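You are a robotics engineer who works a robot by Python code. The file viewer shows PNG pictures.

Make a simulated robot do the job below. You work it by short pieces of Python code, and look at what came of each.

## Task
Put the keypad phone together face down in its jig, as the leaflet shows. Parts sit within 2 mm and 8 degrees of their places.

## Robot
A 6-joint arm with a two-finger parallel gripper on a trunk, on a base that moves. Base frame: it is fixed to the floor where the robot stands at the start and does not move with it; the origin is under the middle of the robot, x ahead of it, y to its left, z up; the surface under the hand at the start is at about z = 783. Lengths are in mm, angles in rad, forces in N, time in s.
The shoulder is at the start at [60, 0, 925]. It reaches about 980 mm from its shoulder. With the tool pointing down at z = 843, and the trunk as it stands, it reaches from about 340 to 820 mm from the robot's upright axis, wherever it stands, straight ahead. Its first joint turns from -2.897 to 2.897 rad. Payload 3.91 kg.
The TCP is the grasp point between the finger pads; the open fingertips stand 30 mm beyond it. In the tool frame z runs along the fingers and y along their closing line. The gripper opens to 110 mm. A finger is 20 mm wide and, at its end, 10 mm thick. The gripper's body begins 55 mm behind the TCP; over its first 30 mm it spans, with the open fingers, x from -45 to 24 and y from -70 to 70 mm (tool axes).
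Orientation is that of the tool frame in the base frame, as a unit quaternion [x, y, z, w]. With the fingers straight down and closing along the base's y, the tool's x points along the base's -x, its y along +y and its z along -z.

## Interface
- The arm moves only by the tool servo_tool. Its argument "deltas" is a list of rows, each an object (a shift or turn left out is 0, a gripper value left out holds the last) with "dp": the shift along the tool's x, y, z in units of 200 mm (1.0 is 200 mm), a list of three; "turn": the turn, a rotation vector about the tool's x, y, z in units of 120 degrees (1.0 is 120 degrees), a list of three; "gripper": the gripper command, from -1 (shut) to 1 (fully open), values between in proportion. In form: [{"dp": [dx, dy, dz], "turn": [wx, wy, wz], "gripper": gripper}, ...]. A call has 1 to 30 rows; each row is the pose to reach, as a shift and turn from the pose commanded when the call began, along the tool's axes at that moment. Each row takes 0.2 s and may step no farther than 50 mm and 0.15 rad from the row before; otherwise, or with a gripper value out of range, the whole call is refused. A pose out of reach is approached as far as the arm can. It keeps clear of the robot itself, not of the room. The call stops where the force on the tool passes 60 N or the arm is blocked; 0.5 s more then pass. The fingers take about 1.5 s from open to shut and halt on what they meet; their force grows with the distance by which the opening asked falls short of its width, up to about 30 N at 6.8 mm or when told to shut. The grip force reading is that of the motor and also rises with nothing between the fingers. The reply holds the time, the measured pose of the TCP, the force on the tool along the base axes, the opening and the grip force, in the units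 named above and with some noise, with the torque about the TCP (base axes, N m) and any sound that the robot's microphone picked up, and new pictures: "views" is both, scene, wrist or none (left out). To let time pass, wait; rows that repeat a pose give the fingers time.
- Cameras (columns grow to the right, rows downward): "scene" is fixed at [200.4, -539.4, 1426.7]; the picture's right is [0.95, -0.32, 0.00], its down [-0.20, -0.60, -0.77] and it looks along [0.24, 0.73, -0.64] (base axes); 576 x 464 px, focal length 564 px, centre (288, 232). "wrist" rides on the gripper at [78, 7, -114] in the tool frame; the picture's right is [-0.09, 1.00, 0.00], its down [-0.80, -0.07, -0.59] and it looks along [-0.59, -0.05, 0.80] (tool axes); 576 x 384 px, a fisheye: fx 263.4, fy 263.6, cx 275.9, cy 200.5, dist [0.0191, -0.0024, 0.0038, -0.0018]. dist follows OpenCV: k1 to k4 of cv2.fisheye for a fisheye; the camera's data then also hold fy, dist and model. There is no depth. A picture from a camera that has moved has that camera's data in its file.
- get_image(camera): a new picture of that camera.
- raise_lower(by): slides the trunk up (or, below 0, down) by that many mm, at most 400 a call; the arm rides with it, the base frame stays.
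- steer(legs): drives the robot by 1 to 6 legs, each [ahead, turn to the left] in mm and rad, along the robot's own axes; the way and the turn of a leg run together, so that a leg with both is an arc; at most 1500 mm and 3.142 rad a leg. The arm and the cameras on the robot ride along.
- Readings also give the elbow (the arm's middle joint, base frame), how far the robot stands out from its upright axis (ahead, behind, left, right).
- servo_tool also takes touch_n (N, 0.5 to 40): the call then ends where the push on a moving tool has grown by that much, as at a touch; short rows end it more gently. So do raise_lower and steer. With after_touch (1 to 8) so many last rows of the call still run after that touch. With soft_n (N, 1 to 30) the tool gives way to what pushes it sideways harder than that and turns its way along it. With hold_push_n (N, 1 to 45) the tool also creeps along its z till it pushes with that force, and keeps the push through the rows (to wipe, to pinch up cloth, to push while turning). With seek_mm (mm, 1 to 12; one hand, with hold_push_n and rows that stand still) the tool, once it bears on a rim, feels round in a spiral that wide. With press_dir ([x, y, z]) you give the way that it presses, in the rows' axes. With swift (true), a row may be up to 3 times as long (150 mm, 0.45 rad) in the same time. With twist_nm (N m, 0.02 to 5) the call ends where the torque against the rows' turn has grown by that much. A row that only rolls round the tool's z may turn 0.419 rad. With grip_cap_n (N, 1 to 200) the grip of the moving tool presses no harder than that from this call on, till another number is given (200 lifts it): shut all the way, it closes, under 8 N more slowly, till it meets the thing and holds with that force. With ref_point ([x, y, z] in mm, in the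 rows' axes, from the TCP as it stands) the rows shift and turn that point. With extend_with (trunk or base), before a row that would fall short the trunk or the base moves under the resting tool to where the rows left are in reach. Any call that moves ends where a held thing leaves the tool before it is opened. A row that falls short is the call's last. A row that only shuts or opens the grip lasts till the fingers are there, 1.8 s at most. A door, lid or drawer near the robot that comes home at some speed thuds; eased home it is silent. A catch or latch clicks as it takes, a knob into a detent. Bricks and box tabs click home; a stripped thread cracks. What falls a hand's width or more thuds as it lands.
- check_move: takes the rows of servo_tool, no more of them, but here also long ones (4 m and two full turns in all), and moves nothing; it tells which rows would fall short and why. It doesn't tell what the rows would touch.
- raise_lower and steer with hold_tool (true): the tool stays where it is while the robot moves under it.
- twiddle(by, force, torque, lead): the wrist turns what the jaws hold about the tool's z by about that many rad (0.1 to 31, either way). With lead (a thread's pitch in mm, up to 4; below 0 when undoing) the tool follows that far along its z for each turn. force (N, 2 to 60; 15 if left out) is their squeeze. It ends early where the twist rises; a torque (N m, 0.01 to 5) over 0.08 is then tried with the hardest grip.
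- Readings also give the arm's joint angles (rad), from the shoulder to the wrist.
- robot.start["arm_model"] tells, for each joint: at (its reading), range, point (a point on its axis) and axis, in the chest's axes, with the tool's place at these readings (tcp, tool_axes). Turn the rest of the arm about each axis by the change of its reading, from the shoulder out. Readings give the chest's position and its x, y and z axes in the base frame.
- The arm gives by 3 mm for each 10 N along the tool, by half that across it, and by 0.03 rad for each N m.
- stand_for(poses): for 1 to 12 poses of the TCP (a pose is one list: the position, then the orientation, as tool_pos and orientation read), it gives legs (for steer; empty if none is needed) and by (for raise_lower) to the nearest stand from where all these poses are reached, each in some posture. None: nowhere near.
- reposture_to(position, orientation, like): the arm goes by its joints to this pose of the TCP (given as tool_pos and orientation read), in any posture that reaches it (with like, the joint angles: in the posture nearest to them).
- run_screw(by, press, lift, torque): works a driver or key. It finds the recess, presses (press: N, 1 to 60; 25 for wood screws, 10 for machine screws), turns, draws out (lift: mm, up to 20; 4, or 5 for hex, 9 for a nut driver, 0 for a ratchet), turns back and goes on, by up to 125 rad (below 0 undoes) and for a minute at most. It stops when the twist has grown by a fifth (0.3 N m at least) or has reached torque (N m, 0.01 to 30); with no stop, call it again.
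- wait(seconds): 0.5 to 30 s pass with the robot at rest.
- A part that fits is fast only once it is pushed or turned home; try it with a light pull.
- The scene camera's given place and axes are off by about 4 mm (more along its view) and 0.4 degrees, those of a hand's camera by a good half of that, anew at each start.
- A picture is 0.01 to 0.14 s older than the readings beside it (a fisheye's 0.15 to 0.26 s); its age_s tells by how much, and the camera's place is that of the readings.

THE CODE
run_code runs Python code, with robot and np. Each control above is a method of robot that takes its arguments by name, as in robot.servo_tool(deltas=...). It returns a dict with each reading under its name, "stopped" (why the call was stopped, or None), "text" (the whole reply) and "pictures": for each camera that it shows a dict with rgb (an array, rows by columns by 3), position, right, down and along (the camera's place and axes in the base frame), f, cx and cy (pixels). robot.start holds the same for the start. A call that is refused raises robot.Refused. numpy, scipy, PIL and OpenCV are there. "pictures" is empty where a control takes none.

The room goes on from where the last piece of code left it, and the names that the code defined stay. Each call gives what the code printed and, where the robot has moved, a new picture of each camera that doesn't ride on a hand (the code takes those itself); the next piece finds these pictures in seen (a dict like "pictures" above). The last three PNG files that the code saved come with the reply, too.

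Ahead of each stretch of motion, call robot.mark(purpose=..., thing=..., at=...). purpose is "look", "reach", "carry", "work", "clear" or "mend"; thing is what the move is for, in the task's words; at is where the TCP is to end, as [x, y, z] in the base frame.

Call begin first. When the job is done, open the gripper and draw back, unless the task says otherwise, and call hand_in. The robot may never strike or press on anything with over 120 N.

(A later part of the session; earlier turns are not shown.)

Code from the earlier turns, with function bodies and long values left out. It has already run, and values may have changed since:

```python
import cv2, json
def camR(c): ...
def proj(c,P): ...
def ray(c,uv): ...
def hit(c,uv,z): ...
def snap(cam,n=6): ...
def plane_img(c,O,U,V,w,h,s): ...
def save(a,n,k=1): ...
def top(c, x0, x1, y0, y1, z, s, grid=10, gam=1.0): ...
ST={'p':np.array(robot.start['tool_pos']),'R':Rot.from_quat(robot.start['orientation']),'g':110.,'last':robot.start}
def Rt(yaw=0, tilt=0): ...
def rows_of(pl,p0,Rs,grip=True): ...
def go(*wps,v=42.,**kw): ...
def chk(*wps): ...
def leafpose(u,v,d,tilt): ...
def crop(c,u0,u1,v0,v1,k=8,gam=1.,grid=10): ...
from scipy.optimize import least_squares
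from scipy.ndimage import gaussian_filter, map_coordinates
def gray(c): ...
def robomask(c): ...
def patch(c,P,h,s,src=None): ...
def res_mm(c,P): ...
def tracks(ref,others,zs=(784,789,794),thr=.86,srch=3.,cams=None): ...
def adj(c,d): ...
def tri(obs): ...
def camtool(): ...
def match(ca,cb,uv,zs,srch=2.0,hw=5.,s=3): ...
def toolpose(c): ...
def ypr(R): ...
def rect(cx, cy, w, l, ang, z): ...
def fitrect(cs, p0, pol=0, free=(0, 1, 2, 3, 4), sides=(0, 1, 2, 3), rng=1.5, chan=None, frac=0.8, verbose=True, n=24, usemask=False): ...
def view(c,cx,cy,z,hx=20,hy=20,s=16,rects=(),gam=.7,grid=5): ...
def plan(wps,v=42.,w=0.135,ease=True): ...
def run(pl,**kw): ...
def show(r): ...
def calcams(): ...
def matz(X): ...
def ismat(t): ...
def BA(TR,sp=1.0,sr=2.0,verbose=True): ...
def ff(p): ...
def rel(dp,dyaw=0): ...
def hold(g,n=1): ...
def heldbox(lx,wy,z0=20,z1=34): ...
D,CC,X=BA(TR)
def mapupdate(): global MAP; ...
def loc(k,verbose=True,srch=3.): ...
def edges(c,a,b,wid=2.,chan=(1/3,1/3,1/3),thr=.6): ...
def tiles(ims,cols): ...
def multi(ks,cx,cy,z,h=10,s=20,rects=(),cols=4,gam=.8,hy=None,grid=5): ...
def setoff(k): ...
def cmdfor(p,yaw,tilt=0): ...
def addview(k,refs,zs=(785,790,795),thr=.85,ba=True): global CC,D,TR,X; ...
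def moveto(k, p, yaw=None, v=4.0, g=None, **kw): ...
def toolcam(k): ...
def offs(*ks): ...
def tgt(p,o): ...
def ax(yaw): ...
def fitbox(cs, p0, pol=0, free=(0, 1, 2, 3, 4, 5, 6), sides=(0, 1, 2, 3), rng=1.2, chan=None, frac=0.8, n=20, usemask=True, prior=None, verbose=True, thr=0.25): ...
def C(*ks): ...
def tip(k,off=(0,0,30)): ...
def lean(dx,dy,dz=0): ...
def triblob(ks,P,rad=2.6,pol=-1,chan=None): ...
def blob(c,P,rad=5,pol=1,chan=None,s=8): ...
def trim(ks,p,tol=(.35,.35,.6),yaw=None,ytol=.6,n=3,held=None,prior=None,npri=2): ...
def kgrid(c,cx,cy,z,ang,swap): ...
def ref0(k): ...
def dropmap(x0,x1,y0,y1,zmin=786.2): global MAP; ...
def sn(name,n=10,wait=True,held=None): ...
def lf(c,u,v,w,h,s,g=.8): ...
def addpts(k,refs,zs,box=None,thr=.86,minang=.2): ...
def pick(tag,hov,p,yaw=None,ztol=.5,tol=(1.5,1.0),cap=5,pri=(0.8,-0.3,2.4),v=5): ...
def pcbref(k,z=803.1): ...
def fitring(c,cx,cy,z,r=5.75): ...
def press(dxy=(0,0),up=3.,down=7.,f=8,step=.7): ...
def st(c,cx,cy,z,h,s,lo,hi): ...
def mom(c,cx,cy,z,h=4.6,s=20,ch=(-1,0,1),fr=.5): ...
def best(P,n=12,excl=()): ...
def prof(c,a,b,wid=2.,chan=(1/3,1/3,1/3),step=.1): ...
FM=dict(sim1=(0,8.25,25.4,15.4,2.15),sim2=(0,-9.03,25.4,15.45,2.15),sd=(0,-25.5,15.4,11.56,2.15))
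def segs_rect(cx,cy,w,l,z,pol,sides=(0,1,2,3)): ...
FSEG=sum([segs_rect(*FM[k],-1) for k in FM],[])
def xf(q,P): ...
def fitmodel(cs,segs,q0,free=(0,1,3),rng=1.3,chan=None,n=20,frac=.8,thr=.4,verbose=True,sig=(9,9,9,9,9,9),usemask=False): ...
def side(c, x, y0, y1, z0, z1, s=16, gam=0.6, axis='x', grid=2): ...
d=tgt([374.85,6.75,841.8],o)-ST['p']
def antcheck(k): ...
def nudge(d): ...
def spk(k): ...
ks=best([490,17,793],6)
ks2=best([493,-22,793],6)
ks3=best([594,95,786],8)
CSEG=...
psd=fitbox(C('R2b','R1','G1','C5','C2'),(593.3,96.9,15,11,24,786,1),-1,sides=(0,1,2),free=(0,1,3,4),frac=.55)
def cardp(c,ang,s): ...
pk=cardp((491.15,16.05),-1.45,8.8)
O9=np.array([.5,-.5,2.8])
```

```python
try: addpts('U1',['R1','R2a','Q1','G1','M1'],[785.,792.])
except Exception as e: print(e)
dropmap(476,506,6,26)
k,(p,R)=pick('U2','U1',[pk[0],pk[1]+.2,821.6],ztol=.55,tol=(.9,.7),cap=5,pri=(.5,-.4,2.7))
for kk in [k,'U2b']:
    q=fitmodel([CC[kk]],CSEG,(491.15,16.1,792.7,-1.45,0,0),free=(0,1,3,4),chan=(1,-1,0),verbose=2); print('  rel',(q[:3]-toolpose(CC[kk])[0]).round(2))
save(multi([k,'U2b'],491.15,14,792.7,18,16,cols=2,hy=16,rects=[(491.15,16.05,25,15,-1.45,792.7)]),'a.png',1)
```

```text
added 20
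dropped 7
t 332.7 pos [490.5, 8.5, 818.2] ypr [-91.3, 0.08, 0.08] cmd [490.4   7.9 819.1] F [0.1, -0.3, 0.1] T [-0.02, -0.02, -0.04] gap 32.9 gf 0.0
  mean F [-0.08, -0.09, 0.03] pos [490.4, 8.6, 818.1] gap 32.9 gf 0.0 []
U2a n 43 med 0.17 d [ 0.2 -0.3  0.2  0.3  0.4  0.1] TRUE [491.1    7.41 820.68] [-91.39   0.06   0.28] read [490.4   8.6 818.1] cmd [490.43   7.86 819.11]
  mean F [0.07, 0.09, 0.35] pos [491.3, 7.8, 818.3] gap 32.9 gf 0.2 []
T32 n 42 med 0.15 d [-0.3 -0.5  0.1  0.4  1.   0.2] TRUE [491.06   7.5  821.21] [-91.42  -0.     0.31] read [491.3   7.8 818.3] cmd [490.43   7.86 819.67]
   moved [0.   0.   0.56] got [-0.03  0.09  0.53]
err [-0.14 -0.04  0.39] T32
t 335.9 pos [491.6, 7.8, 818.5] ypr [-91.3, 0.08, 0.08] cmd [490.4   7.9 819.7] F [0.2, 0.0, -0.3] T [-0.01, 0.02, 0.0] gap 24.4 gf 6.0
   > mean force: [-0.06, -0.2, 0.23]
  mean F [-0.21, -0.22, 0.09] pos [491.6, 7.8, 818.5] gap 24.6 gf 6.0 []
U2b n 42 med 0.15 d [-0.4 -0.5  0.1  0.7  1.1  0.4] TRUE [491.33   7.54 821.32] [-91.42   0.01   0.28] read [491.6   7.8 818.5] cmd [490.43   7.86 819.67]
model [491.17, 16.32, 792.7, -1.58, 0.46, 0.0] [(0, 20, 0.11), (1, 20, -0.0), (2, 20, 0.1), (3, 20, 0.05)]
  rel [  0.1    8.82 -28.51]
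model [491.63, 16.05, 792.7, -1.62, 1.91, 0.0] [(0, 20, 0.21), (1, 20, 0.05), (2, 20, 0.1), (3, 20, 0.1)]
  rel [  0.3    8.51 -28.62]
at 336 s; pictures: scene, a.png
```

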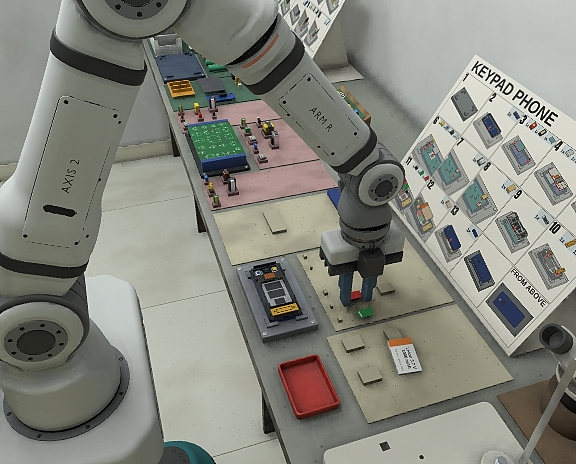

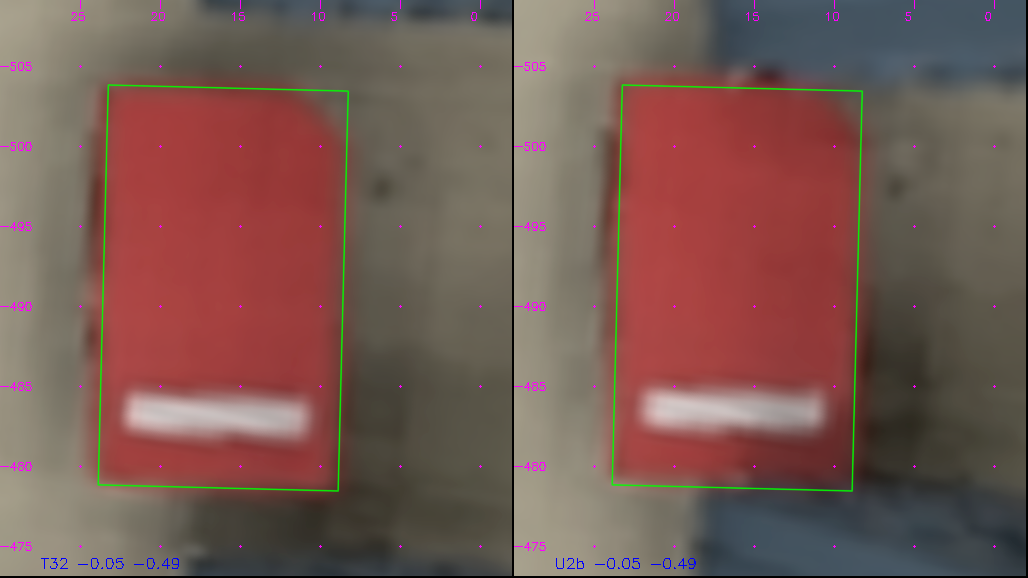

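```python
tp=np.array([374.8,52.2])
robot.mark(purpose="carry",thing="red SIM card",at=[tp[0],tp[1],836.5])
p0=ST['p'].copy(); O9=np.array([.6,-.8,2.9])
r=go((p0+[0,0,6],None,None,8),(p0+[-10,4,24],None,None,25),(tgt([tp[0]+14,tp[1]-4,853],O9),Rt(-89.8),None),(tgt([tp[0],tp[1],849],O9),Rt(-89.7),None,12),(tgt([tp[0],tp[1],843],O9),None,None,6))
def simchk(k,chan,rel,pocket,segs=CSEG,held=(44,27),fs=None):
    sn(k,10,held=held); pt,R_=loc(k)
    qf=fitmodel([CC[k]],fs or FSEG,(375.0,52.7,803.9,0.25,0,0),free=(0,1),usemask=True,verbose=2)
    q=fitmodel([CC[k]],segs,(*(pt+rel),0,0,0),free=(0,1,3),chan=chan); print('  rel',(q[:3]-pt).round(2))
    P=xf(qf,(0,FM[pocket][1],0)); e=P[:2]-q[:2]; print('pocket',P[:2].round(2),'err',e.round(2),'motor',mom(CC[k],361.65,98,804.8)[0])
    save(tiles([view(CC[k],375,P[1]-5,806.05,24,30,14,gam=.6,rects=[(*P[:2],*FM[pocket][2:4],qf[3],806.05)])],1),'a.png',1); return e,q,qf
relR=np.array([.2,8.7,-28.55])
e,q,qf=simchk('U3',(1,-1,0),relR,'sim1')
```

```text
t 338.4 pos [376.5, 52.8, 839.4] ypr [-90.0, 0.0, -0.16] cmd [374.2  53.  840.1] F [0.0, 0.3, -0.5] T [-0.03, 0.0, 0.01] gap 24.6 gf 5.9
  mean F [0.26, -0.25, -0.25] pos [376.4, 52.8, 839.4] gap 24.6 gf 6.2 []
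U3 n 54 med 0.11 d [ 1.7  0.5 -0.5  0.5 -1.6  0.1] TRUE [375.38  52.53 842.54] [-89.88   0.05   0.08] read [376.4  52.8 839.4] cmd [374.2  53.  840.1]
Traceback (most recent call last):
  File "code173", line 12, in <module>
    e,q,qf=simchk('U3',(1,-1,0),relR,'sim1')
           ~~~~~~^^^^^^^^^^^^^^^^^^^^^^^^^^^
  File "code173", line 7, in simchk
    qf=fitmodel([CC[k]],fs or FSEG,(375.0,52.7,803.9,0.25,0,0),free=(0,1),usemask=True,verbose=2)
  File "code145", line 37, in fitmodel
    q[free]=least_squares(f,q[free],loss='soft_l1',f_scale=.15).x
            ~~~~~~~~~~~~~^^^^^^^^^^^^^^^^^^^^^^^^^^^^^^^^^^^^^^
  File "code145", line 36, in f
    qq=q.copy(); qq[free]=v; return np.r_[np.concatenate(res(qq)),(v-q00[free])/sig[free]*.5]
                                          ~~~~~~~~~~~~~~^^^^^^^^^
ValueError: need at least one array to concatenate
at 339 s; pictures: scene
```

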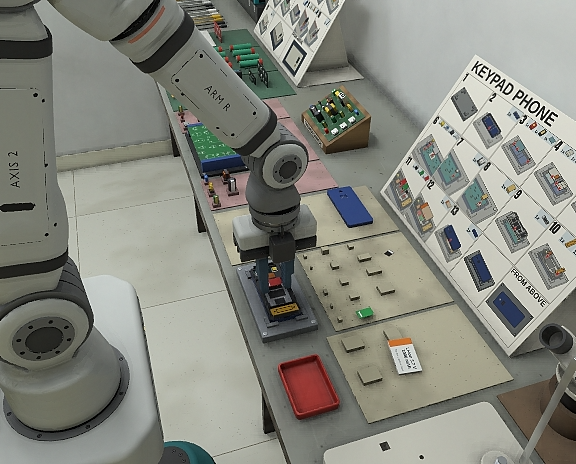

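```python
save(view(CC['U3'],375,50,806.05,28,50,12,gam=.6,grid=5),'a.png',1)
qf=fitmodel([CC['U3']],FSEG[6:7]+FSEG[8:],(375.0,52.7,803.9,0.25,0,0),free=(0,1),verbose=2)
pt,_=toolpose(CC['U3']); q=fitmodel([CC['U3']],CSEG,(*(pt+relR),0,0,0),free=(0,1,3),chan=(1,-1,0),verbose=2); print((q[:3]-pt).round(2))
print(mom(CC['U3'],361.65,98,804.8)[0])
```

```text
model [375.01, 52.75, 803.9, 0.25, 0.0, 0.0] [(0, 20, -0.15), (1, 20, -0.2), (2, 20, 0.0), (3, 20, -0.15), (4, 20, 0.1)]
model [375.32, 61.07, 813.99, 0.5, 0.0, 0.0] [(0, 20, 0.31), (1, 20, 0.09), (2, 20, 0.2), (3, 20, 0.11)]
[ -0.06   8.55 -28.55]
[361.43  97.98]
at 339 s; pictures: a.png
```

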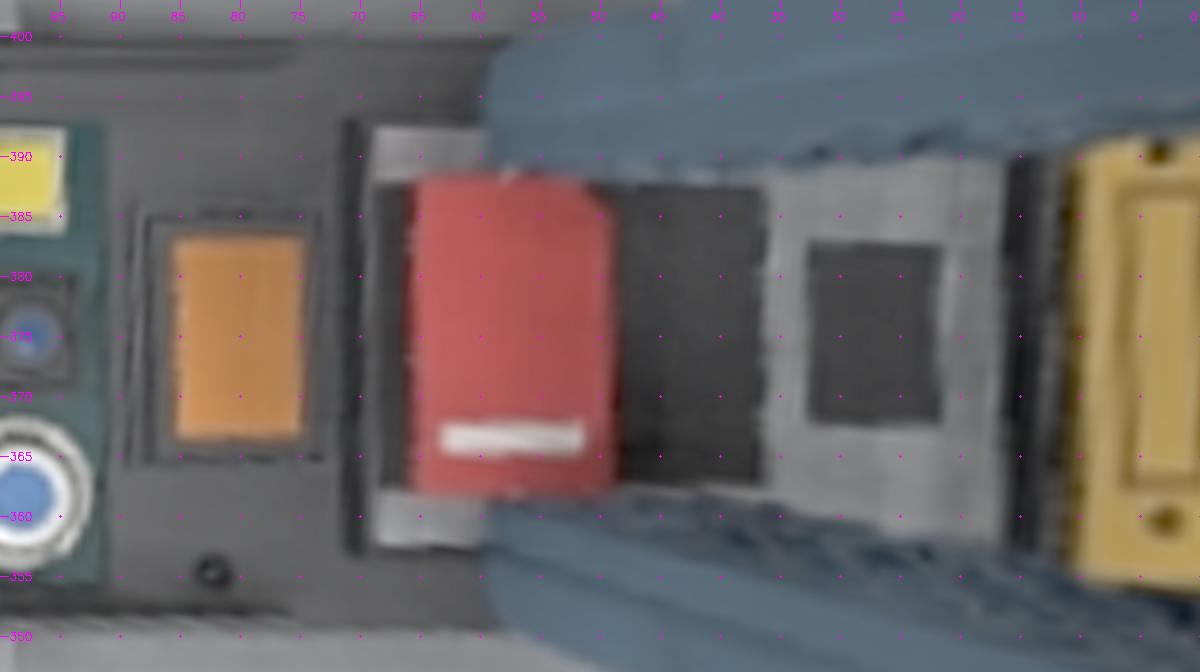

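```python
r=go((ST['p']+[-0.2,-0.05,-.8],None,None,.8),(ST['p']+[-0.2,-0.05,-4.0],None,None,.8),touch_n=3)
def simchk(k,chan,rel,pocket,fs,segs=CSEG,held=(44,27)):
    sn(k,10,held=held); pt,R_=loc(k)
    qf=fitmodel([CC[k]],fs,(375.0,52.7,803.9,0.25,0,0),free=(0,1),verbose=2)
    q=fitmodel([CC[k]],segs,(*(pt+rel),0,0,0),free=(0,1,3),chan=chan,verbose=2); print('  rel',(q[:3]-pt).round(2))
    P=xf(qf,(0,FM[pocket][1],0)); e=P[:2]-q[:2]; print('pocket',P[:2].round(2),'err',e.round(2),'motor',mom(CC[k],361.65,98,804.8)[0])
    save(tiles([view(CC[k],375,P[1]-5,806.05,24,30,16,gam=.6,rects=[(*P[:2],*FM[pocket][2:4],qf[3],806.05)])],1),'a.png',1); return e,q,qf
e,q,qf=simchk('U4',(1,-1,0),relR,'sim1',FSEG[6:7]+FSEG[8:])
```

```text
t 340.3 pos [375.3, 52.8, 836.9] ypr [-90.0, 0.0, 0.0] cmd [374.   53.  836.1] F [0.1, 0.2, -0.1] T [-0.02, 0.01, -0.01] gap 24.6 gf 6.3
  mean F [0.04, -0.15, -0.15] pos [375.4, 52.8, 836.7] gap 24.6 gf 6.1 []
U4 n 48 med 0.11 d [-0.   0.7  0.   0.4 -0.8  0.3] TRUE [374.81  51.85 839.04] [-89.87  -0.     0.04] read [375.4  52.8 836.7] cmd [374.    52.95 836.1 ]
model [374.89, 52.81, 803.9, 0.25, 0.0, 0.0] [(0, 20, 0.0), (1, 20, -0.25), (2, 20, 0.1), (3, 20, -0.35), (4, 20, 0.1)]
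model [374.73, 60.39, 810.49, 0.23, 0.0, 0.0] [(0, 20, 0.29), (1, 20, 0.1), (2, 20, 0.21), (3, 20, 0.1)]
  rel [ -0.08   8.54 -28.55]
pocket [374.85  61.06] err [0.13 0.68] motor [361.35  97.92]
at 341 s; pictures: scene, a.png
```

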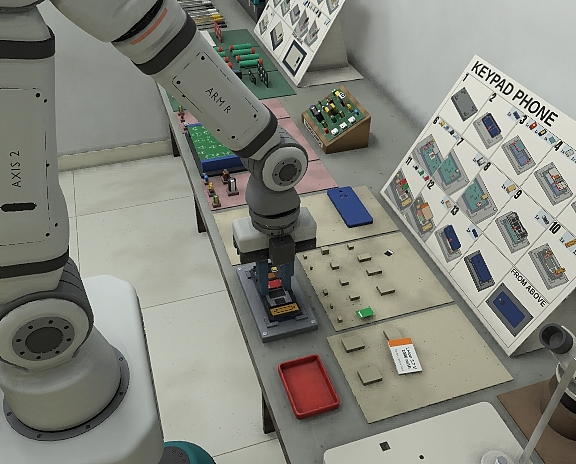

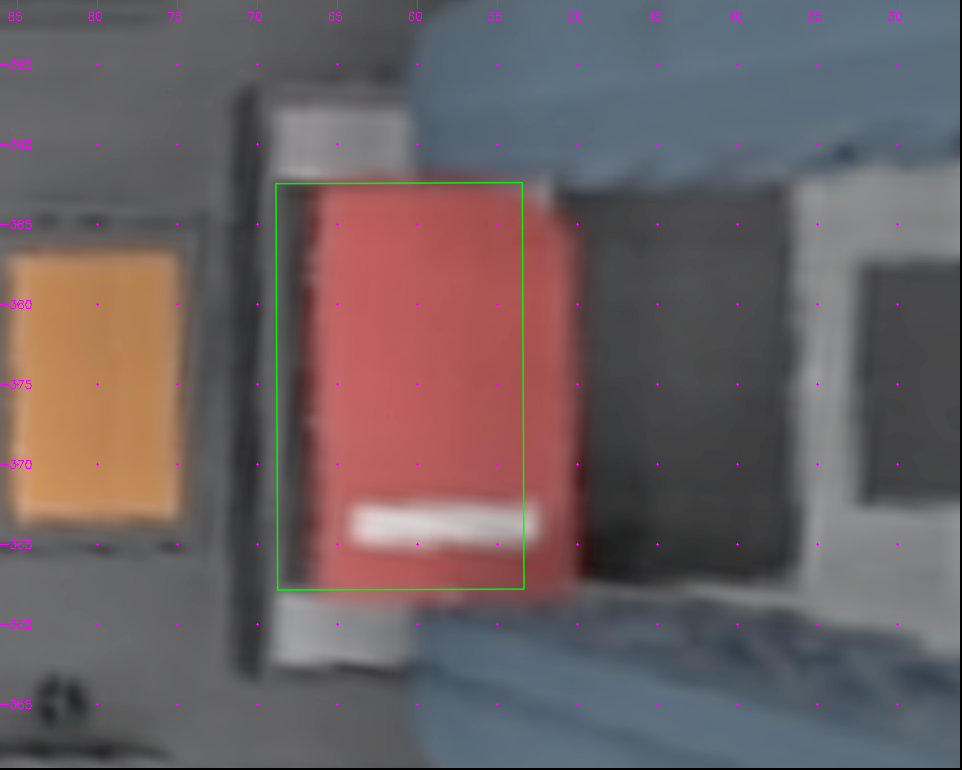

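```python
r=go((ST['p']+[0.1,0.45,-.7],None,None,.9),(ST['p']+[0.1,0.45,-2.2],None,None,.75),touch_n=3)
e,q,qf=simchk('U5',(1,-1,0),relR,'sim1',FSEG[6:7]+FSEG[8:])
```

```text
t 342.2 pos [375.3, 54.4, 834.0] ypr [-90.0, 0.0, 0.0] cmd [374.1  53.4 834. ] F [0.0, 0.2, 0.1] T [0.0, -0.03, -0.02] gap 24.6 gf 5.7
   > stopped in row 3: the force on the tool changed by as much as was asked; the commanded pose now lies on the row's line, as far along as the tool got
  mean F [0.29, -0.05, 1.31] pos [375.3, 54.4, 834.0] gap 24.6 gf 6.3 []
U5 n 53 med 0.12 d [ 0.  -0.7  0.5  0.3 -1.6 -1.8] TRUE [375.23  52.9  836.76] [-89.88   0.04   0.08] read [375.3  54.4 834. ] cmd [374.1  53.4 834. ]
model [374.86, 52.86, 803.9, 0.25, 0.0, 0.0] [(0, 20, -0.1), (1, 20, -0.2), (2, 20, -0.0), (3, 20, -0.1), (4, 20, 0.0)]
model [375.11, 61.49, 808.21, 0.19, 0.0, 0.0] [(0, 20, 0.09), (1, 20, 0.1), (2, 20, 0.1), (3, 20, 0.1)]
  rel [ -0.12   8.59 -28.55]
pocket [374.83  61.11] err [-0.28 -0.38] motor [361.41  97.98]
at 343 s; pictures: scene, a.png
```

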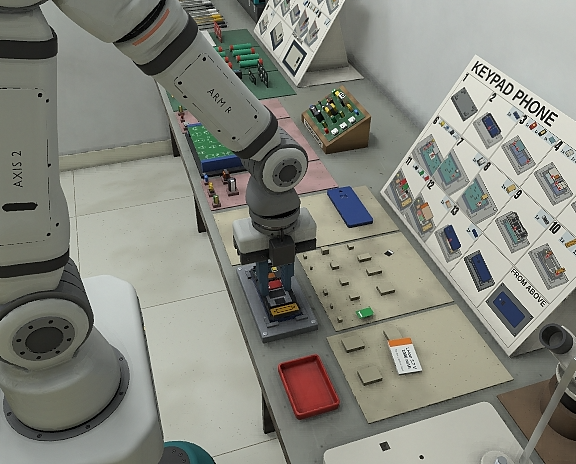

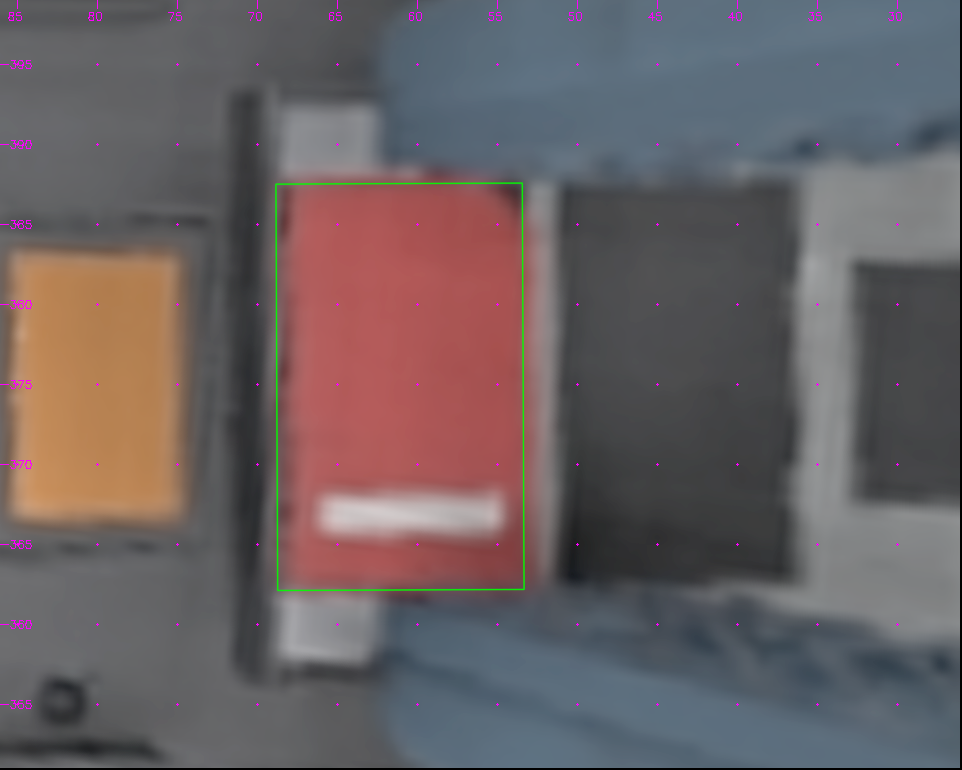

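```python
robot.mark(purpose="clear",thing="red SIM card",at=[375,52.7,845])
p=ST['p']+[0,0,.4]
run([(p,ST['R'],29),(p+[0,-.2,1.5],ST['R'],29),(p+[0,-.4,7],ST['R'],29)],grip_cap_n=200)
for k_ in FM: FM[k_]=(*FM[k_][:4],2.15)
ZB=804.4
def seated(k,chan,pocket,fs,segs=CSEG):
    sn(k,12); pt,R_=loc(k)
    qf=fitmodel([CC[k]],fs,(375.0,52.9,ZB,0.25,0,0),free=(0,1),verbose=2)
    P=xf(qf,(0,FM[pocket][1],0))
    q=fitmodel([CC[k]],segs,(*P[:2],ZB+2.0,0,0,0),free=(0,1,3),chan=chan,verbose=2); print('pocket',P[:2].round(2))
    save(tiles([view(CC[k],375,P[1]-3,ZB+2.15,20,20,24,gam=.6)],1),'a.png',1); return q
q=seated('U6',(1,-1,0),'sim1',FSEG[4:])
```

```text
t 344.0 pos [375.4, 53.4, 841.2] ypr [-90.0, 0.0, 0.0] cmd [374.1  53.  841.4] F [0.2, 0.3, -0.2] T [0.02, 0.02, 0.05] gap 26.9 gf 0.0
   > heard: pop
  mean F [-0.28, -0.01, 0.03] pos [375.3, 53.4, 841.0] gap 26.9 gf 0.1 []
U6 n 51 med 0.09 d [-1.7  0.9  0.7 -0.4 -0.7 -0.9] TRUE [375.51  52.91 843.3 ] [-89.86   0.06   0.1 ] read [375.3  53.4 841. ] cmd [374.1  53.  841.4]
model [375.12, 53.45, 804.4, 0.25, 0.0, 0.0] [(0, 8, 0.04), (1, 19, 0.3), (3, 19, 0.4), (5, 16, 0.3), (7, 15, 0.1)]
model [375.32, 61.68, 806.4, -3.78, 0.0, 0.0] [(1, 18, 0.4), (3, 20, 0.26)]
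pocket [375.09  61.7 ]
at 345 s; pictures: scene, a.png
```

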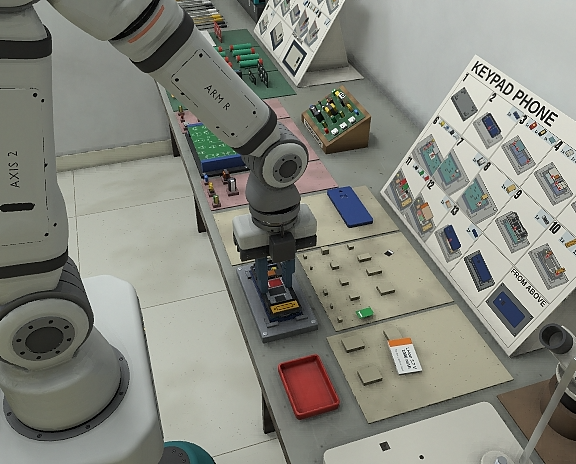

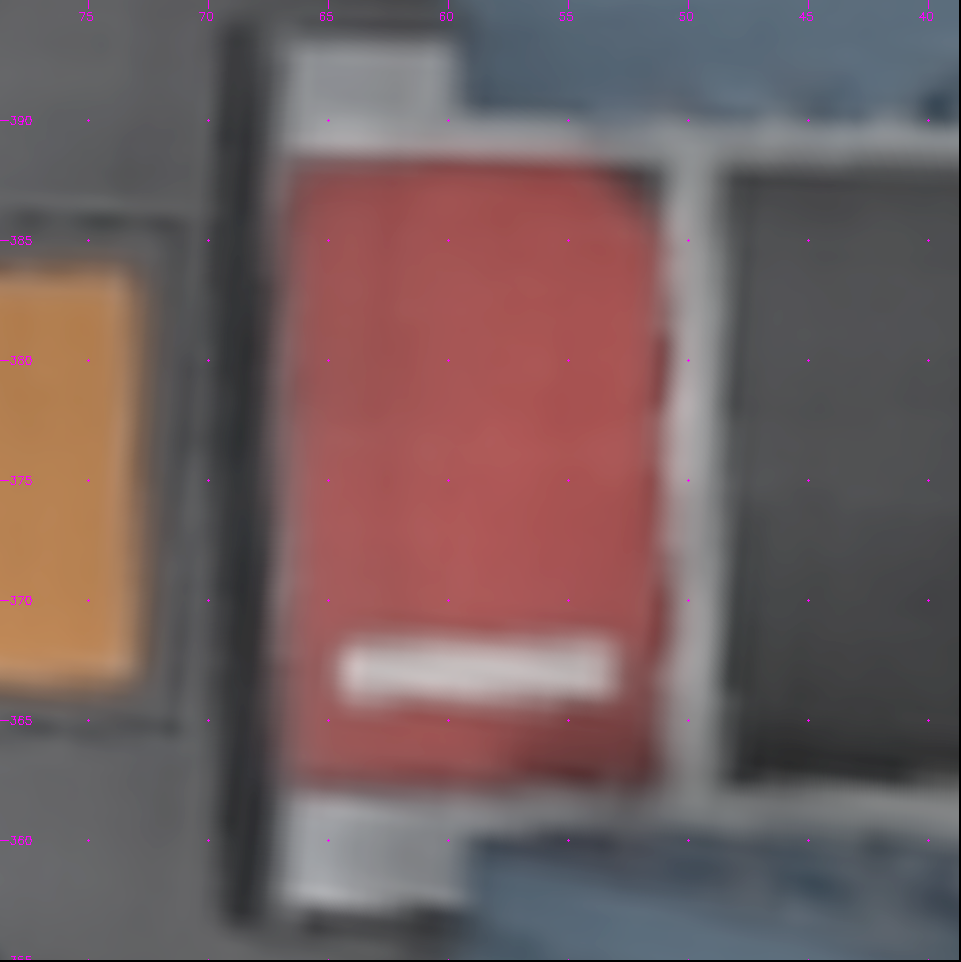

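```python
print('motor',mom(CC['U6'],361.5,97.5,804.8)[0])
qf=fitmodel([CC['U6']],FSEG[4:],(375.0,52.9,808.5,0.25,0,0),free=(0,1,2,3,4,5),verbose=2,rng=1.8)
save(tiles([view(CC['U5'],375,52,806.5,40,75,8,gam=.6,grid=10),view(CC['U6'],375,52,806.5,40,75,8,gam=.6,grid=10)],1),'a.png',1)
c=snap('scene',12); im=np.clip(c['rgb'],0,255).astype(np.uint8)[235:345,225:335]
save(cv2.resize(im,None,fx=8,fy=8,interpolation=cv2.INTER_CUBIC),'b.png',1)
```

```text
motor [361.33  97.94]
model [375.44, 52.66, 809.24, -0.07, -0.34, 0.37] [(0, 20, 0.0), (1, 20, -0.0), (2, 20, -0.2), (3, 20, 0.0), (4, 20, -0.25), (5, 20, 0.01), (6, 20, -0.09), (7, 20, -0.1)]
at 345 s; pictures: a.png, b.png
```

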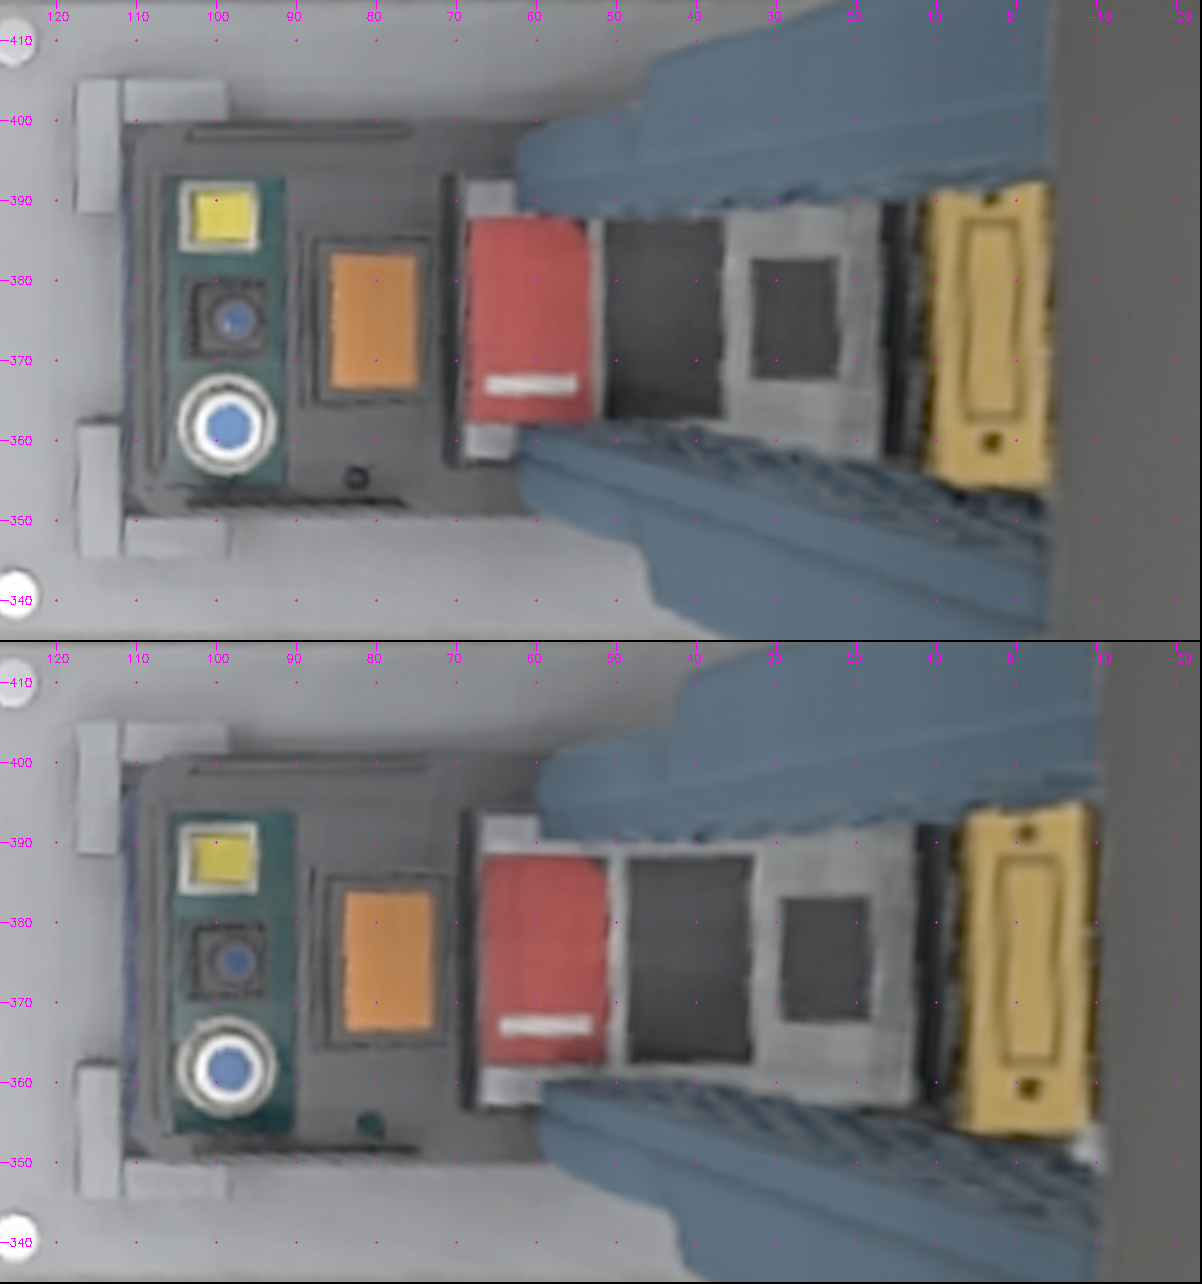

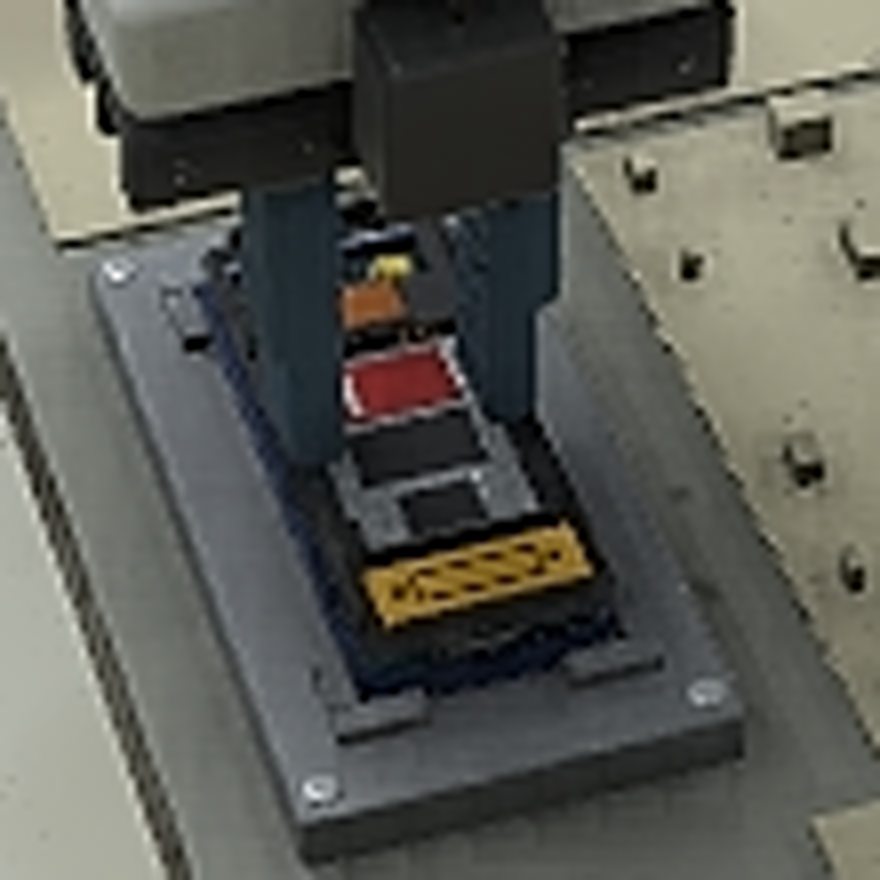

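```python
robot.mark(purpose="mend",thing="mid frame",at=[375.0,53.0,838.3])
r=go((ST['p']+[-0.35,0.1,-1.0],None,None,1.),(ST['p']+[-0.35,0.1,-2.2],None,None,.7),touch_n=3)
def frchk(k,z):
    sn(k,12); pt,_=loc(k); print('motor',mom(CC[k],361.5,97.9,804.8)[0])
    q=fitmodel([CC[k]],FSEG[4:],(375.2,52.8,pt[2]+z,0.1,0,0),free=(0,1,3),verbose=2); 
    q6=fitmodel([CC[k]],FSEG[4:],(375.2,52.8,pt[2]+z,0.1,0,0),free=(0,1,2,3,4,5),sig=(9,9,3,9,2,2))
    print('hole1',blob(CC[k],np.array([q[0]-19.9,q[1]+29.25,q[2]+1.1]),2.4,-1).round(2))
    save(view(CC[k],375,62,q[2]+1.2,32,56,11,gam=.6,grid=5),'a.png',1); return q
print('before lift, hole1',blob(CC['U5'],np.array([355.1,82.1,805.6]),2.4,-1).round(2))
fitmodel([CC['U5']],FSEG[6:7]+FSEG[8:],(375.0,52.7,804.4,0.25,0,0),free=(0,1,3),verbose=2)
q=frchk('U7',809.24-843.3)
```

```text
t 345.6 pos [375.3, 53.1, 840.0] ypr [-90.0, 0.0, 0.0] cmd [373.8  53.1 839.2] F [0.0, -0.4, 0.7] T [-0.01, 0.02, -0.02] gap 26.9 gf 0.0
before lift, hole1 [354.4  81.9 805.6]
model [375.14, 53.21, 804.4, -0.34, 0.0, 0.0] [(0, 20, -0.09), (1, 20, -0.21), (2, 20, -0.1), (3, 20, -0.2), (4, 20, -0.1)]
  mean F [0.06, 0.04, -0.04] pos [375.3, 53.1, 840.1] gap 26.9 gf 0.0 []
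U7 n 54 med 0.15 d [-0.   0.   0.9  0.  -0.4 -1.3] TRUE [374.24  52.35 842.07] [-89.87   0.02   0.06] read [375.3  53.1 840.1] cmd [373.75  53.1  839.2 ]
motor [361.35  97.98]
model [374.12, 52.13, 808.01, -0.08, 0.0, 0.0] [(0, 20, -0.05), (1, 20, -0.0), (2, 20, -0.2), (3, 20, 0.0), (4, 20, -0.25), (5, 20, 0.01), (6, 20, -0.2), (7, 20, -0.11)]
model [374.14, 52.06, 807.98, -0.11, -0.04, 0.37] 
hole1 [353.73  81.27 809.11]
at 346 s; pictures: scene, a.png
```

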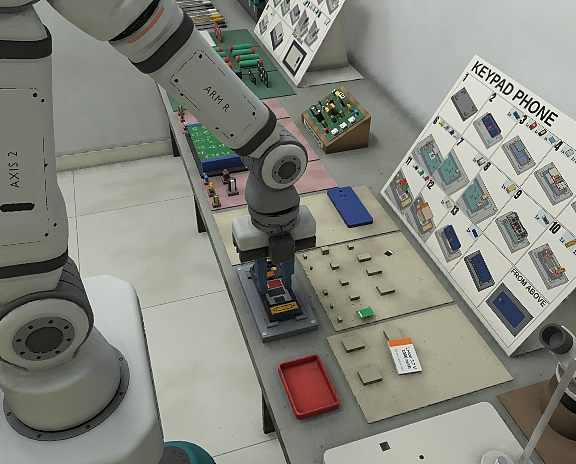

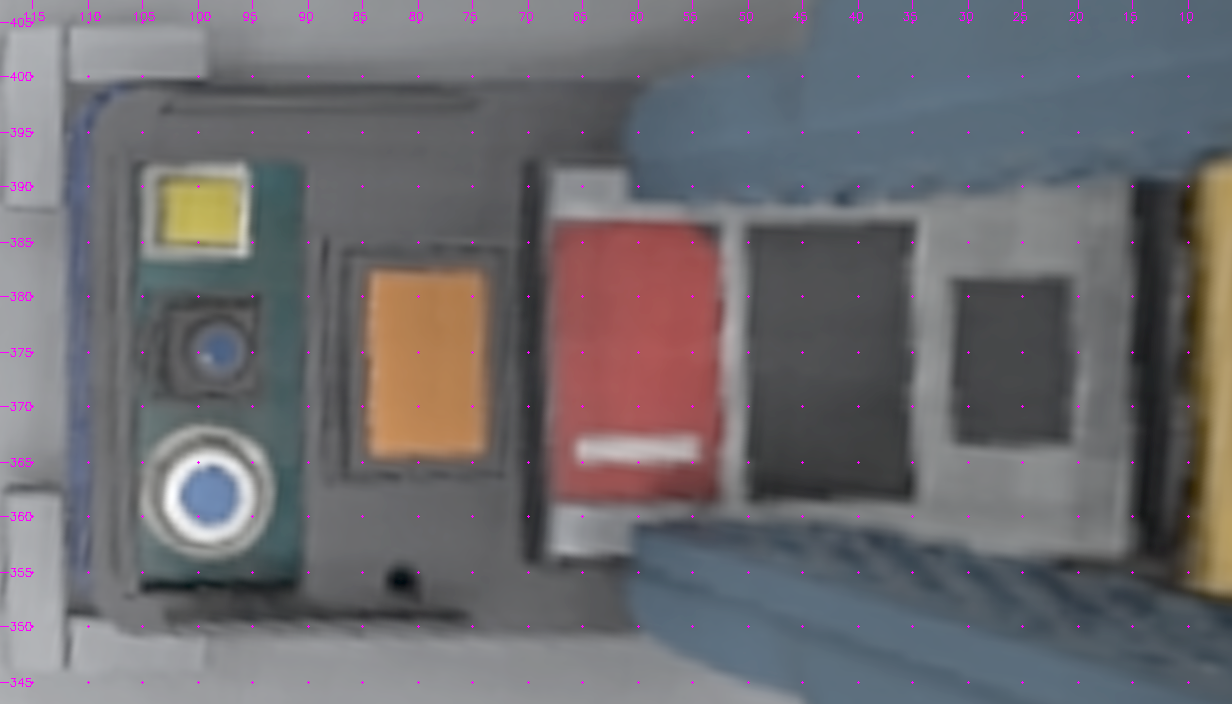

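```python
def patch(x0,x1,y0,y1,z,st_=.35):
    X,Y=np.meshgrid(np.arange(x0,x1,st_),np.arange(y0,y1,st_)); return np.c_[X.ravel(),Y.ravel(),np.full(X.size,z)]
def samp(c,P,ch=(1/3,1/3,1/3),sg=.6):
    key=(id(c['rgb']),ch,sg)
    if key not in _IM: _IM[key]=gaussian_filter(c['rgb']@np.array(ch,float),sg)
    uv=proj(c,P); return map_coordinates(_IM[key],[uv[:,1],uv[:,0]],order=1)
_IM={}
def align(ka,kb,patches,q0,org,free=(0,1,2,3,4,5),sig=(9,9,9,9,1,1)):
    org=np.array(org,float); A=[samp(CC[ka],P) for P in patches]; A=[(a-a.mean())/a.std() for a in A]; q=np.array(q0,float); free=list(free); q00=q.copy(); sig=np.array(sig,float)
    def f(v):
        qq=q.copy(); qq[free]=v; r=[]
        for P,a in zip(patches,A):
            b=samp(CC[kb],xf(qq,P-org)+org); r.append(((b-b.mean())/b.std()-a)/np.sqrt(len(a))*20)
        return np.r_[np.concatenate(r),(v-q00[free])/sig[free]*.5]
    so=least_squares(f,q[free],diff_step=None,x_scale=1.,jac='3-point'); q[free]=so.x; print('align',ka,kb,q.round(2),'cost',round(so.cost,1)); return q
PAT=[patch(357.5,363,3.5,9,809.8),patch(365,386,2,14,809.8),patch(365,385,74.5,88,809.5),patch(365.5,384.5,19.5,37,806.6),patch(352.8,357.5,79.5,85,805.6)]
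for kb,q0 in [('U6',(.4,-.3,5,0,0,0)),('U7',(-.8,-.7,4,0,0,0))]:
    align('U5',kb,PAT[:4],q0,(375,52.9,804.4)); align('U5',kb,PAT[:4],q0,(375,52.9,804.4),free=(0,1,2,3))
align('U5','U4',PAT[:4],(0,0,0,0,0,0),(375,52.9,804.4),free=(0,1,2,3)); align('U5','U3',PAT[:4],(0,0,0,0,0,0),(375,52.9,804.4),free=(0,1,2,3))
```

```text
align U5 U6 [ 0.39 -0.02  5.29 -0.04  0.05 -0.17] cost 17.8
align U5 U6 [ 0.4   0.12  5.57 -0.03  0.    0.  ] cost 17.8
align U5 U7 [-0.92 -0.66  3.95 -0.05  0.13 -0.28] cost 17.5
align U5 U7 [-0.89 -0.42  4.43 -0.03  0.    0.  ] cost 17.7
align U5 U4 [ 0.03  0.01  0.15 -0.01  0.    0.  ] cost 29.3
align U5 U3 [-0.01 -0.09 -0.13 -0.08  0.    0.  ] cost 25.3
at 346 s; pictures: none, as the robot has not moved
```

```python
r=go((ST['p']+[0.42,0.38,-1.5],None,None,.9),touch_n=3)
sn('U8',12); pt,_=loc('U8'); d=pt-toolpose(CC['U7'])[0]
qa=align('U5','U8',PAT[:4],(-.9+d[0],-.5+d[1],4.2+d[2],0,0,0),(375,52.9,804.4),free=(0,1,2,3))
```

```text
t 346.8 pos [375.3, 54.6, 836.7] ypr [-90.0, 0.0, 0.0] cmd [374.2  53.5 837.7] F [0.8, 0.5, 0.7] T [-0.01, -0.04, 0.01] gap 26.9 gf 0.0
  mean F [-0.19, 0.34, -0.19] pos [375.3, 54.6, 836.7] gap 26.9 gf 0.2 []
Traceback (most recent call last):
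  File "code181", line 2, in <module>
    sn('U8',12); pt,_=loc('U8'); d=pt-toolpose(CC['U7'])[0]
                      ~~~^^^^^^
  File "code24", line 20, in loc
    b=match(CC[kr],c,uv,[x[2]],srch if rep==0 else 1.4)
  File "code15", line 16, in match
    if patch(cb,P,h+m,s,cb['mask']).min()==0 or patch(ca,P,h,s,ca['mask']).min()==0: continue
       ~~~~~^^^^^^^^^^^^^^^^^^^^^^^
  File "code180", line 2, in patch
    X,Y=np.meshgrid(np.arange(x0,x1,st_),np.arange(y0,y1,st_)); return np.c_[X.ravel(),Y.ravel(),np.full(X.size,z)]
                    ~~~~~~~~~^^^^^^^^^^^
TypeError: unsupported operand type(s) for -: 'float' and 'dict'
at 347 s; pictures: scene
```

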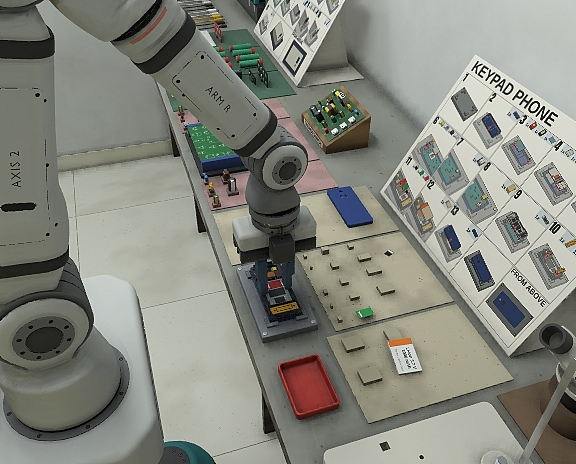

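```python
import linecache
src=''.join(linecache.getlines('code15')); i=src.find('def patch'); j=src.find('\ndef ',i+5); print(src[i:j])
grid3=patch
exec(src[i:j])
pt,_=loc('U8'); d=pt-toolpose(CC['U7'])[0]
qa=align('U5','U8',PAT[:4],(-.9+d[0],-.5+d[1],4.2+d[2],0,0,0),(375,52.9,804.4),free=(0,1,2,3))
```

```text
Traceback (most recent call last):
  File "code182", line 5, in <module>
    pt,_=loc('U8'); d=pt-toolpose(CC['U7'])[0]
         ~~~^^^^^^
  File "code24", line 20, in loc
    b=match(CC[kr],c,uv,[x[2]],srch if rep==0 else 1.4)
  File "code15", line 16, in match
    if patch(cb,P,h+m,s,cb['mask']).min()==0 or patch(ca,P,h,s,ca['mask']).min()==0: continue
       ~~~~~^^^^^^^^^^^^^^^^^^^^^^^
  File "code180", line 2, in patch
    X,Y=np.meshgrid(np.arange(x0,x1,st_),np.arange(y0,y1,st_)); return np.c_[X.ravel(),Y.ravel(),np.full(X.size,z)]
                    ~~~~~~~~~^^^^^^^^^^^
TypeError: unsupported operand type(s) for -: 'float' and 'dict'
at 347 s; pictures: none, as the robot has not moved
```

```python
def patch(c,P,h,s,src=None):
    a=np.arange(-h,h+1)/s; X,Y=np.meshgrid(a,a,indexing='ij')
    uv=proj(c,np.stack([P[0]+X,P[1]+Y,np.full_like(X,P[2])],-1)).astype(np.float32)
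    return cv2.remap(gray(c) if src is None else src,uv[...,0],uv[...,1],cv2.INTER_CUBIC if src is None else cv2.INTER_NEAREST)
pt,_=loc('U8'); d=pt-toolpose(CC['U7'])[0]
qa=align('U5','U8',PAT[:4],(-.9+d[0],-.5+d[1],4.2+d[2],0,0,0),(375,52.9,804.4),free=(0,1,2,3))
```

```text
U8 n 54 med 0.11 d [-0.8  0.5  0.3 -1.1  0.5 -0.8] TRUE [375.12  53.27 839.95] [-89.88   0.08   0.09] read [375.3  54.6 836.7] cmd [374.17  53.48 837.7 ]
align U5 U8 [-0.01  0.47  2.2  -0.04  0.    0.  ] cost 18.9
at 347 s; pictures: none, as the robot has not moved
```

```python
r=go((ST['p']+[0,-0.25,-.6],None,None,.65),(ST['p']+[0,-0.25,-6],None,None,.6),touch_n=9)
sn('U9',12); pt,_=loc('U9'); d=pt-toolpose(CC['U8'])[0]
qa=align('U5','U9',PAT[:4],(0,0,0.2,0,0,0),(375,52.9,804.4),free=(0,1,2,3)); qa=align('U5','U9',PAT[:4],(0,0,0.2,0,0,0),(375,52.9,804.4))
save(view(CC['U9'],375,62,805.6,32,56,11,gam=.6,grid=5),'a.png',1)
```

```text
t 350.1 pos [375.5, 52.8, 834.3] ypr [-90.0, 0.0, 0.0] cmd [374.2  53.2 834.3] F [0.5, 0.0, 1.5] T [0.01, 0.01, 0.0] gap 27.1 gf 0.0
   > heard: snap
   > stopped in row 10: the force on the tool changed by as much as was asked; the commanded pose now lies on the row's line, as far along as the tool got
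  mean F [0.0, -0.25, 1.09] pos [375.5, 52.8, 834.3] gap 27.1 gf 0.0 []
U9 n 52 med 0.11 d [ 0.2 -0.   0.9  0.   0.6 -0.9] TRUE [375.15  52.84 836.84] [-89.87  -0.02   0.05] read [375.5  52.8 834.3] cmd [374.17  53.23 834.3 ]
align U5 U9 [0.03 0.07 0.23 0.05 0.   0.  ] cost 9.5
align U5 U9 [ 0.01 -0.12 -0.16  0.05 -0.02 -0.25] cost 9.4
at 351 s; pictures: scene, a.png
```

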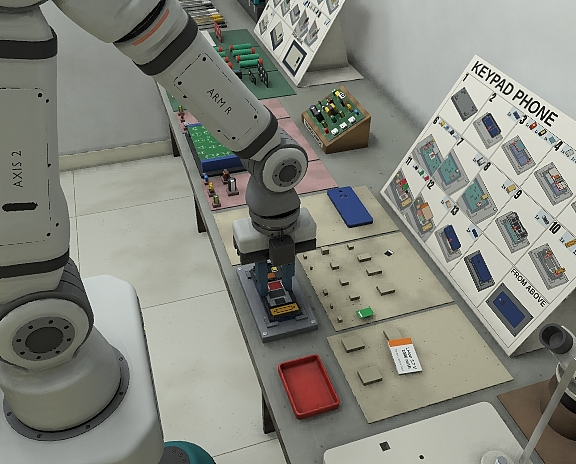

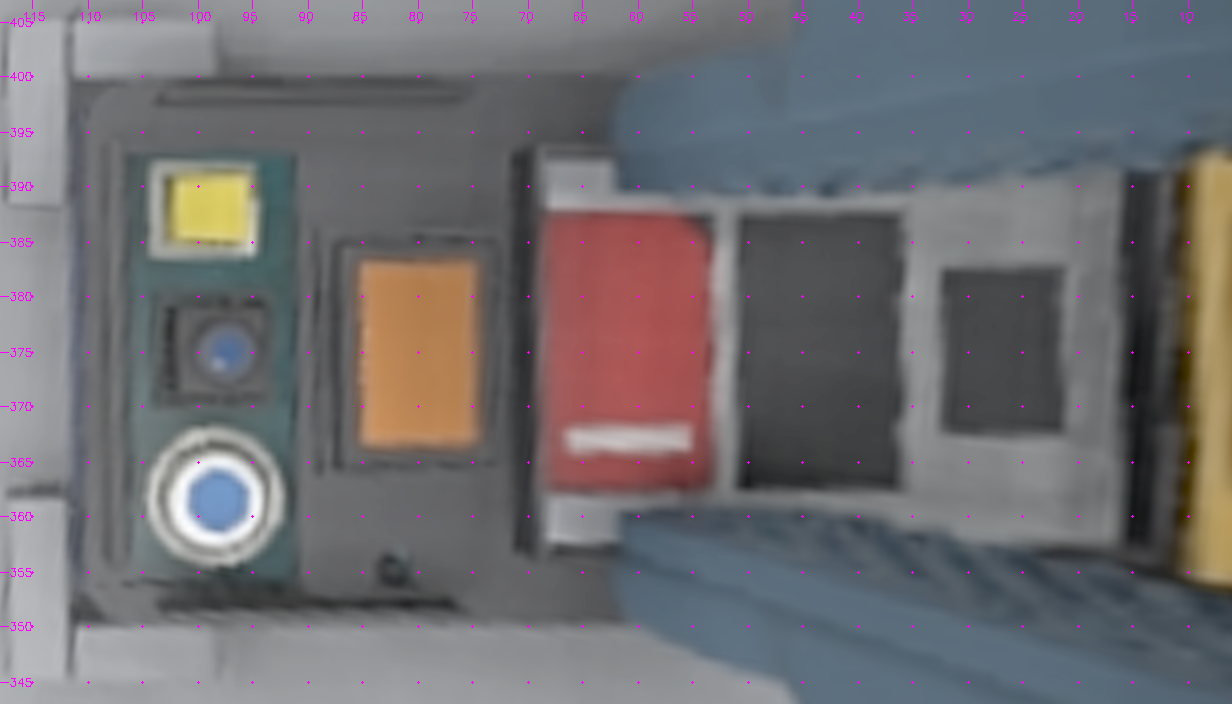

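```python
robot.mark(purpose="clear",thing="mid frame",at=[375,50.5,845])
p=ST['p']+[0,0,.7]
run([(p,ST['R'],23),(p,ST['R'],23)],grip_cap_n=200)
print('gap',ST['last']['finger_gap'])
if ST['last']['finger_gap']<24.2:
    r=go((p+[0,-2,.8],None,None,1.2),(p+[0,-2.5,8],None,None,3),touch_n=3)
sn('U10',14); pt,_=loc('U10')
qa=align('U5','U10',PAT[:4],(0,0,0.2,0,0,0),(375,52.9,804.4),free=(0,1,2,3))
save(view(CC['U10'],375,58,806.5,20,24,22,gam=.6,grid=5),'a.png',1)
```

```text
t 351.7 pos [375.7, 53.7, 835.4] ypr [-90.0, 0.0, 0.0] cmd [374.2  53.2 835. ] F [-0.2, 0.3, 0.3] T [-0.03, 0.0, -0.02] gap 21.0 gf 0.0
gap 21.0
t 353.1 pos [374.3, 52.3, 843.5] ypr [-90.0, 0.0, 0.0] cmd [374.2  50.7 843. ] F [-0.2, 0.8, -0.5] T [0.03, -0.01, 0.0] gap 23.0 gf 0.1
  mean F [0.14, 0.05, -0.06] pos [374.3, 52.4, 843.4] gap 23.0 gf 0.0 []
U10 n 50 med 0.11 d [ 0.9  0.7 -0.   0.8  0.1  0.6] TRUE [374.54  50.18 845.2 ] [-89.88   0.07   0.12] read [374.3  52.4 843.4] cmd [374.17  50.73 843.  ]
align U5 U10 [-0.06 -0.13 -0.3  -0.05  0.    0.  ] cost 31.0
at 354 s; pictures: scene, a.png
```

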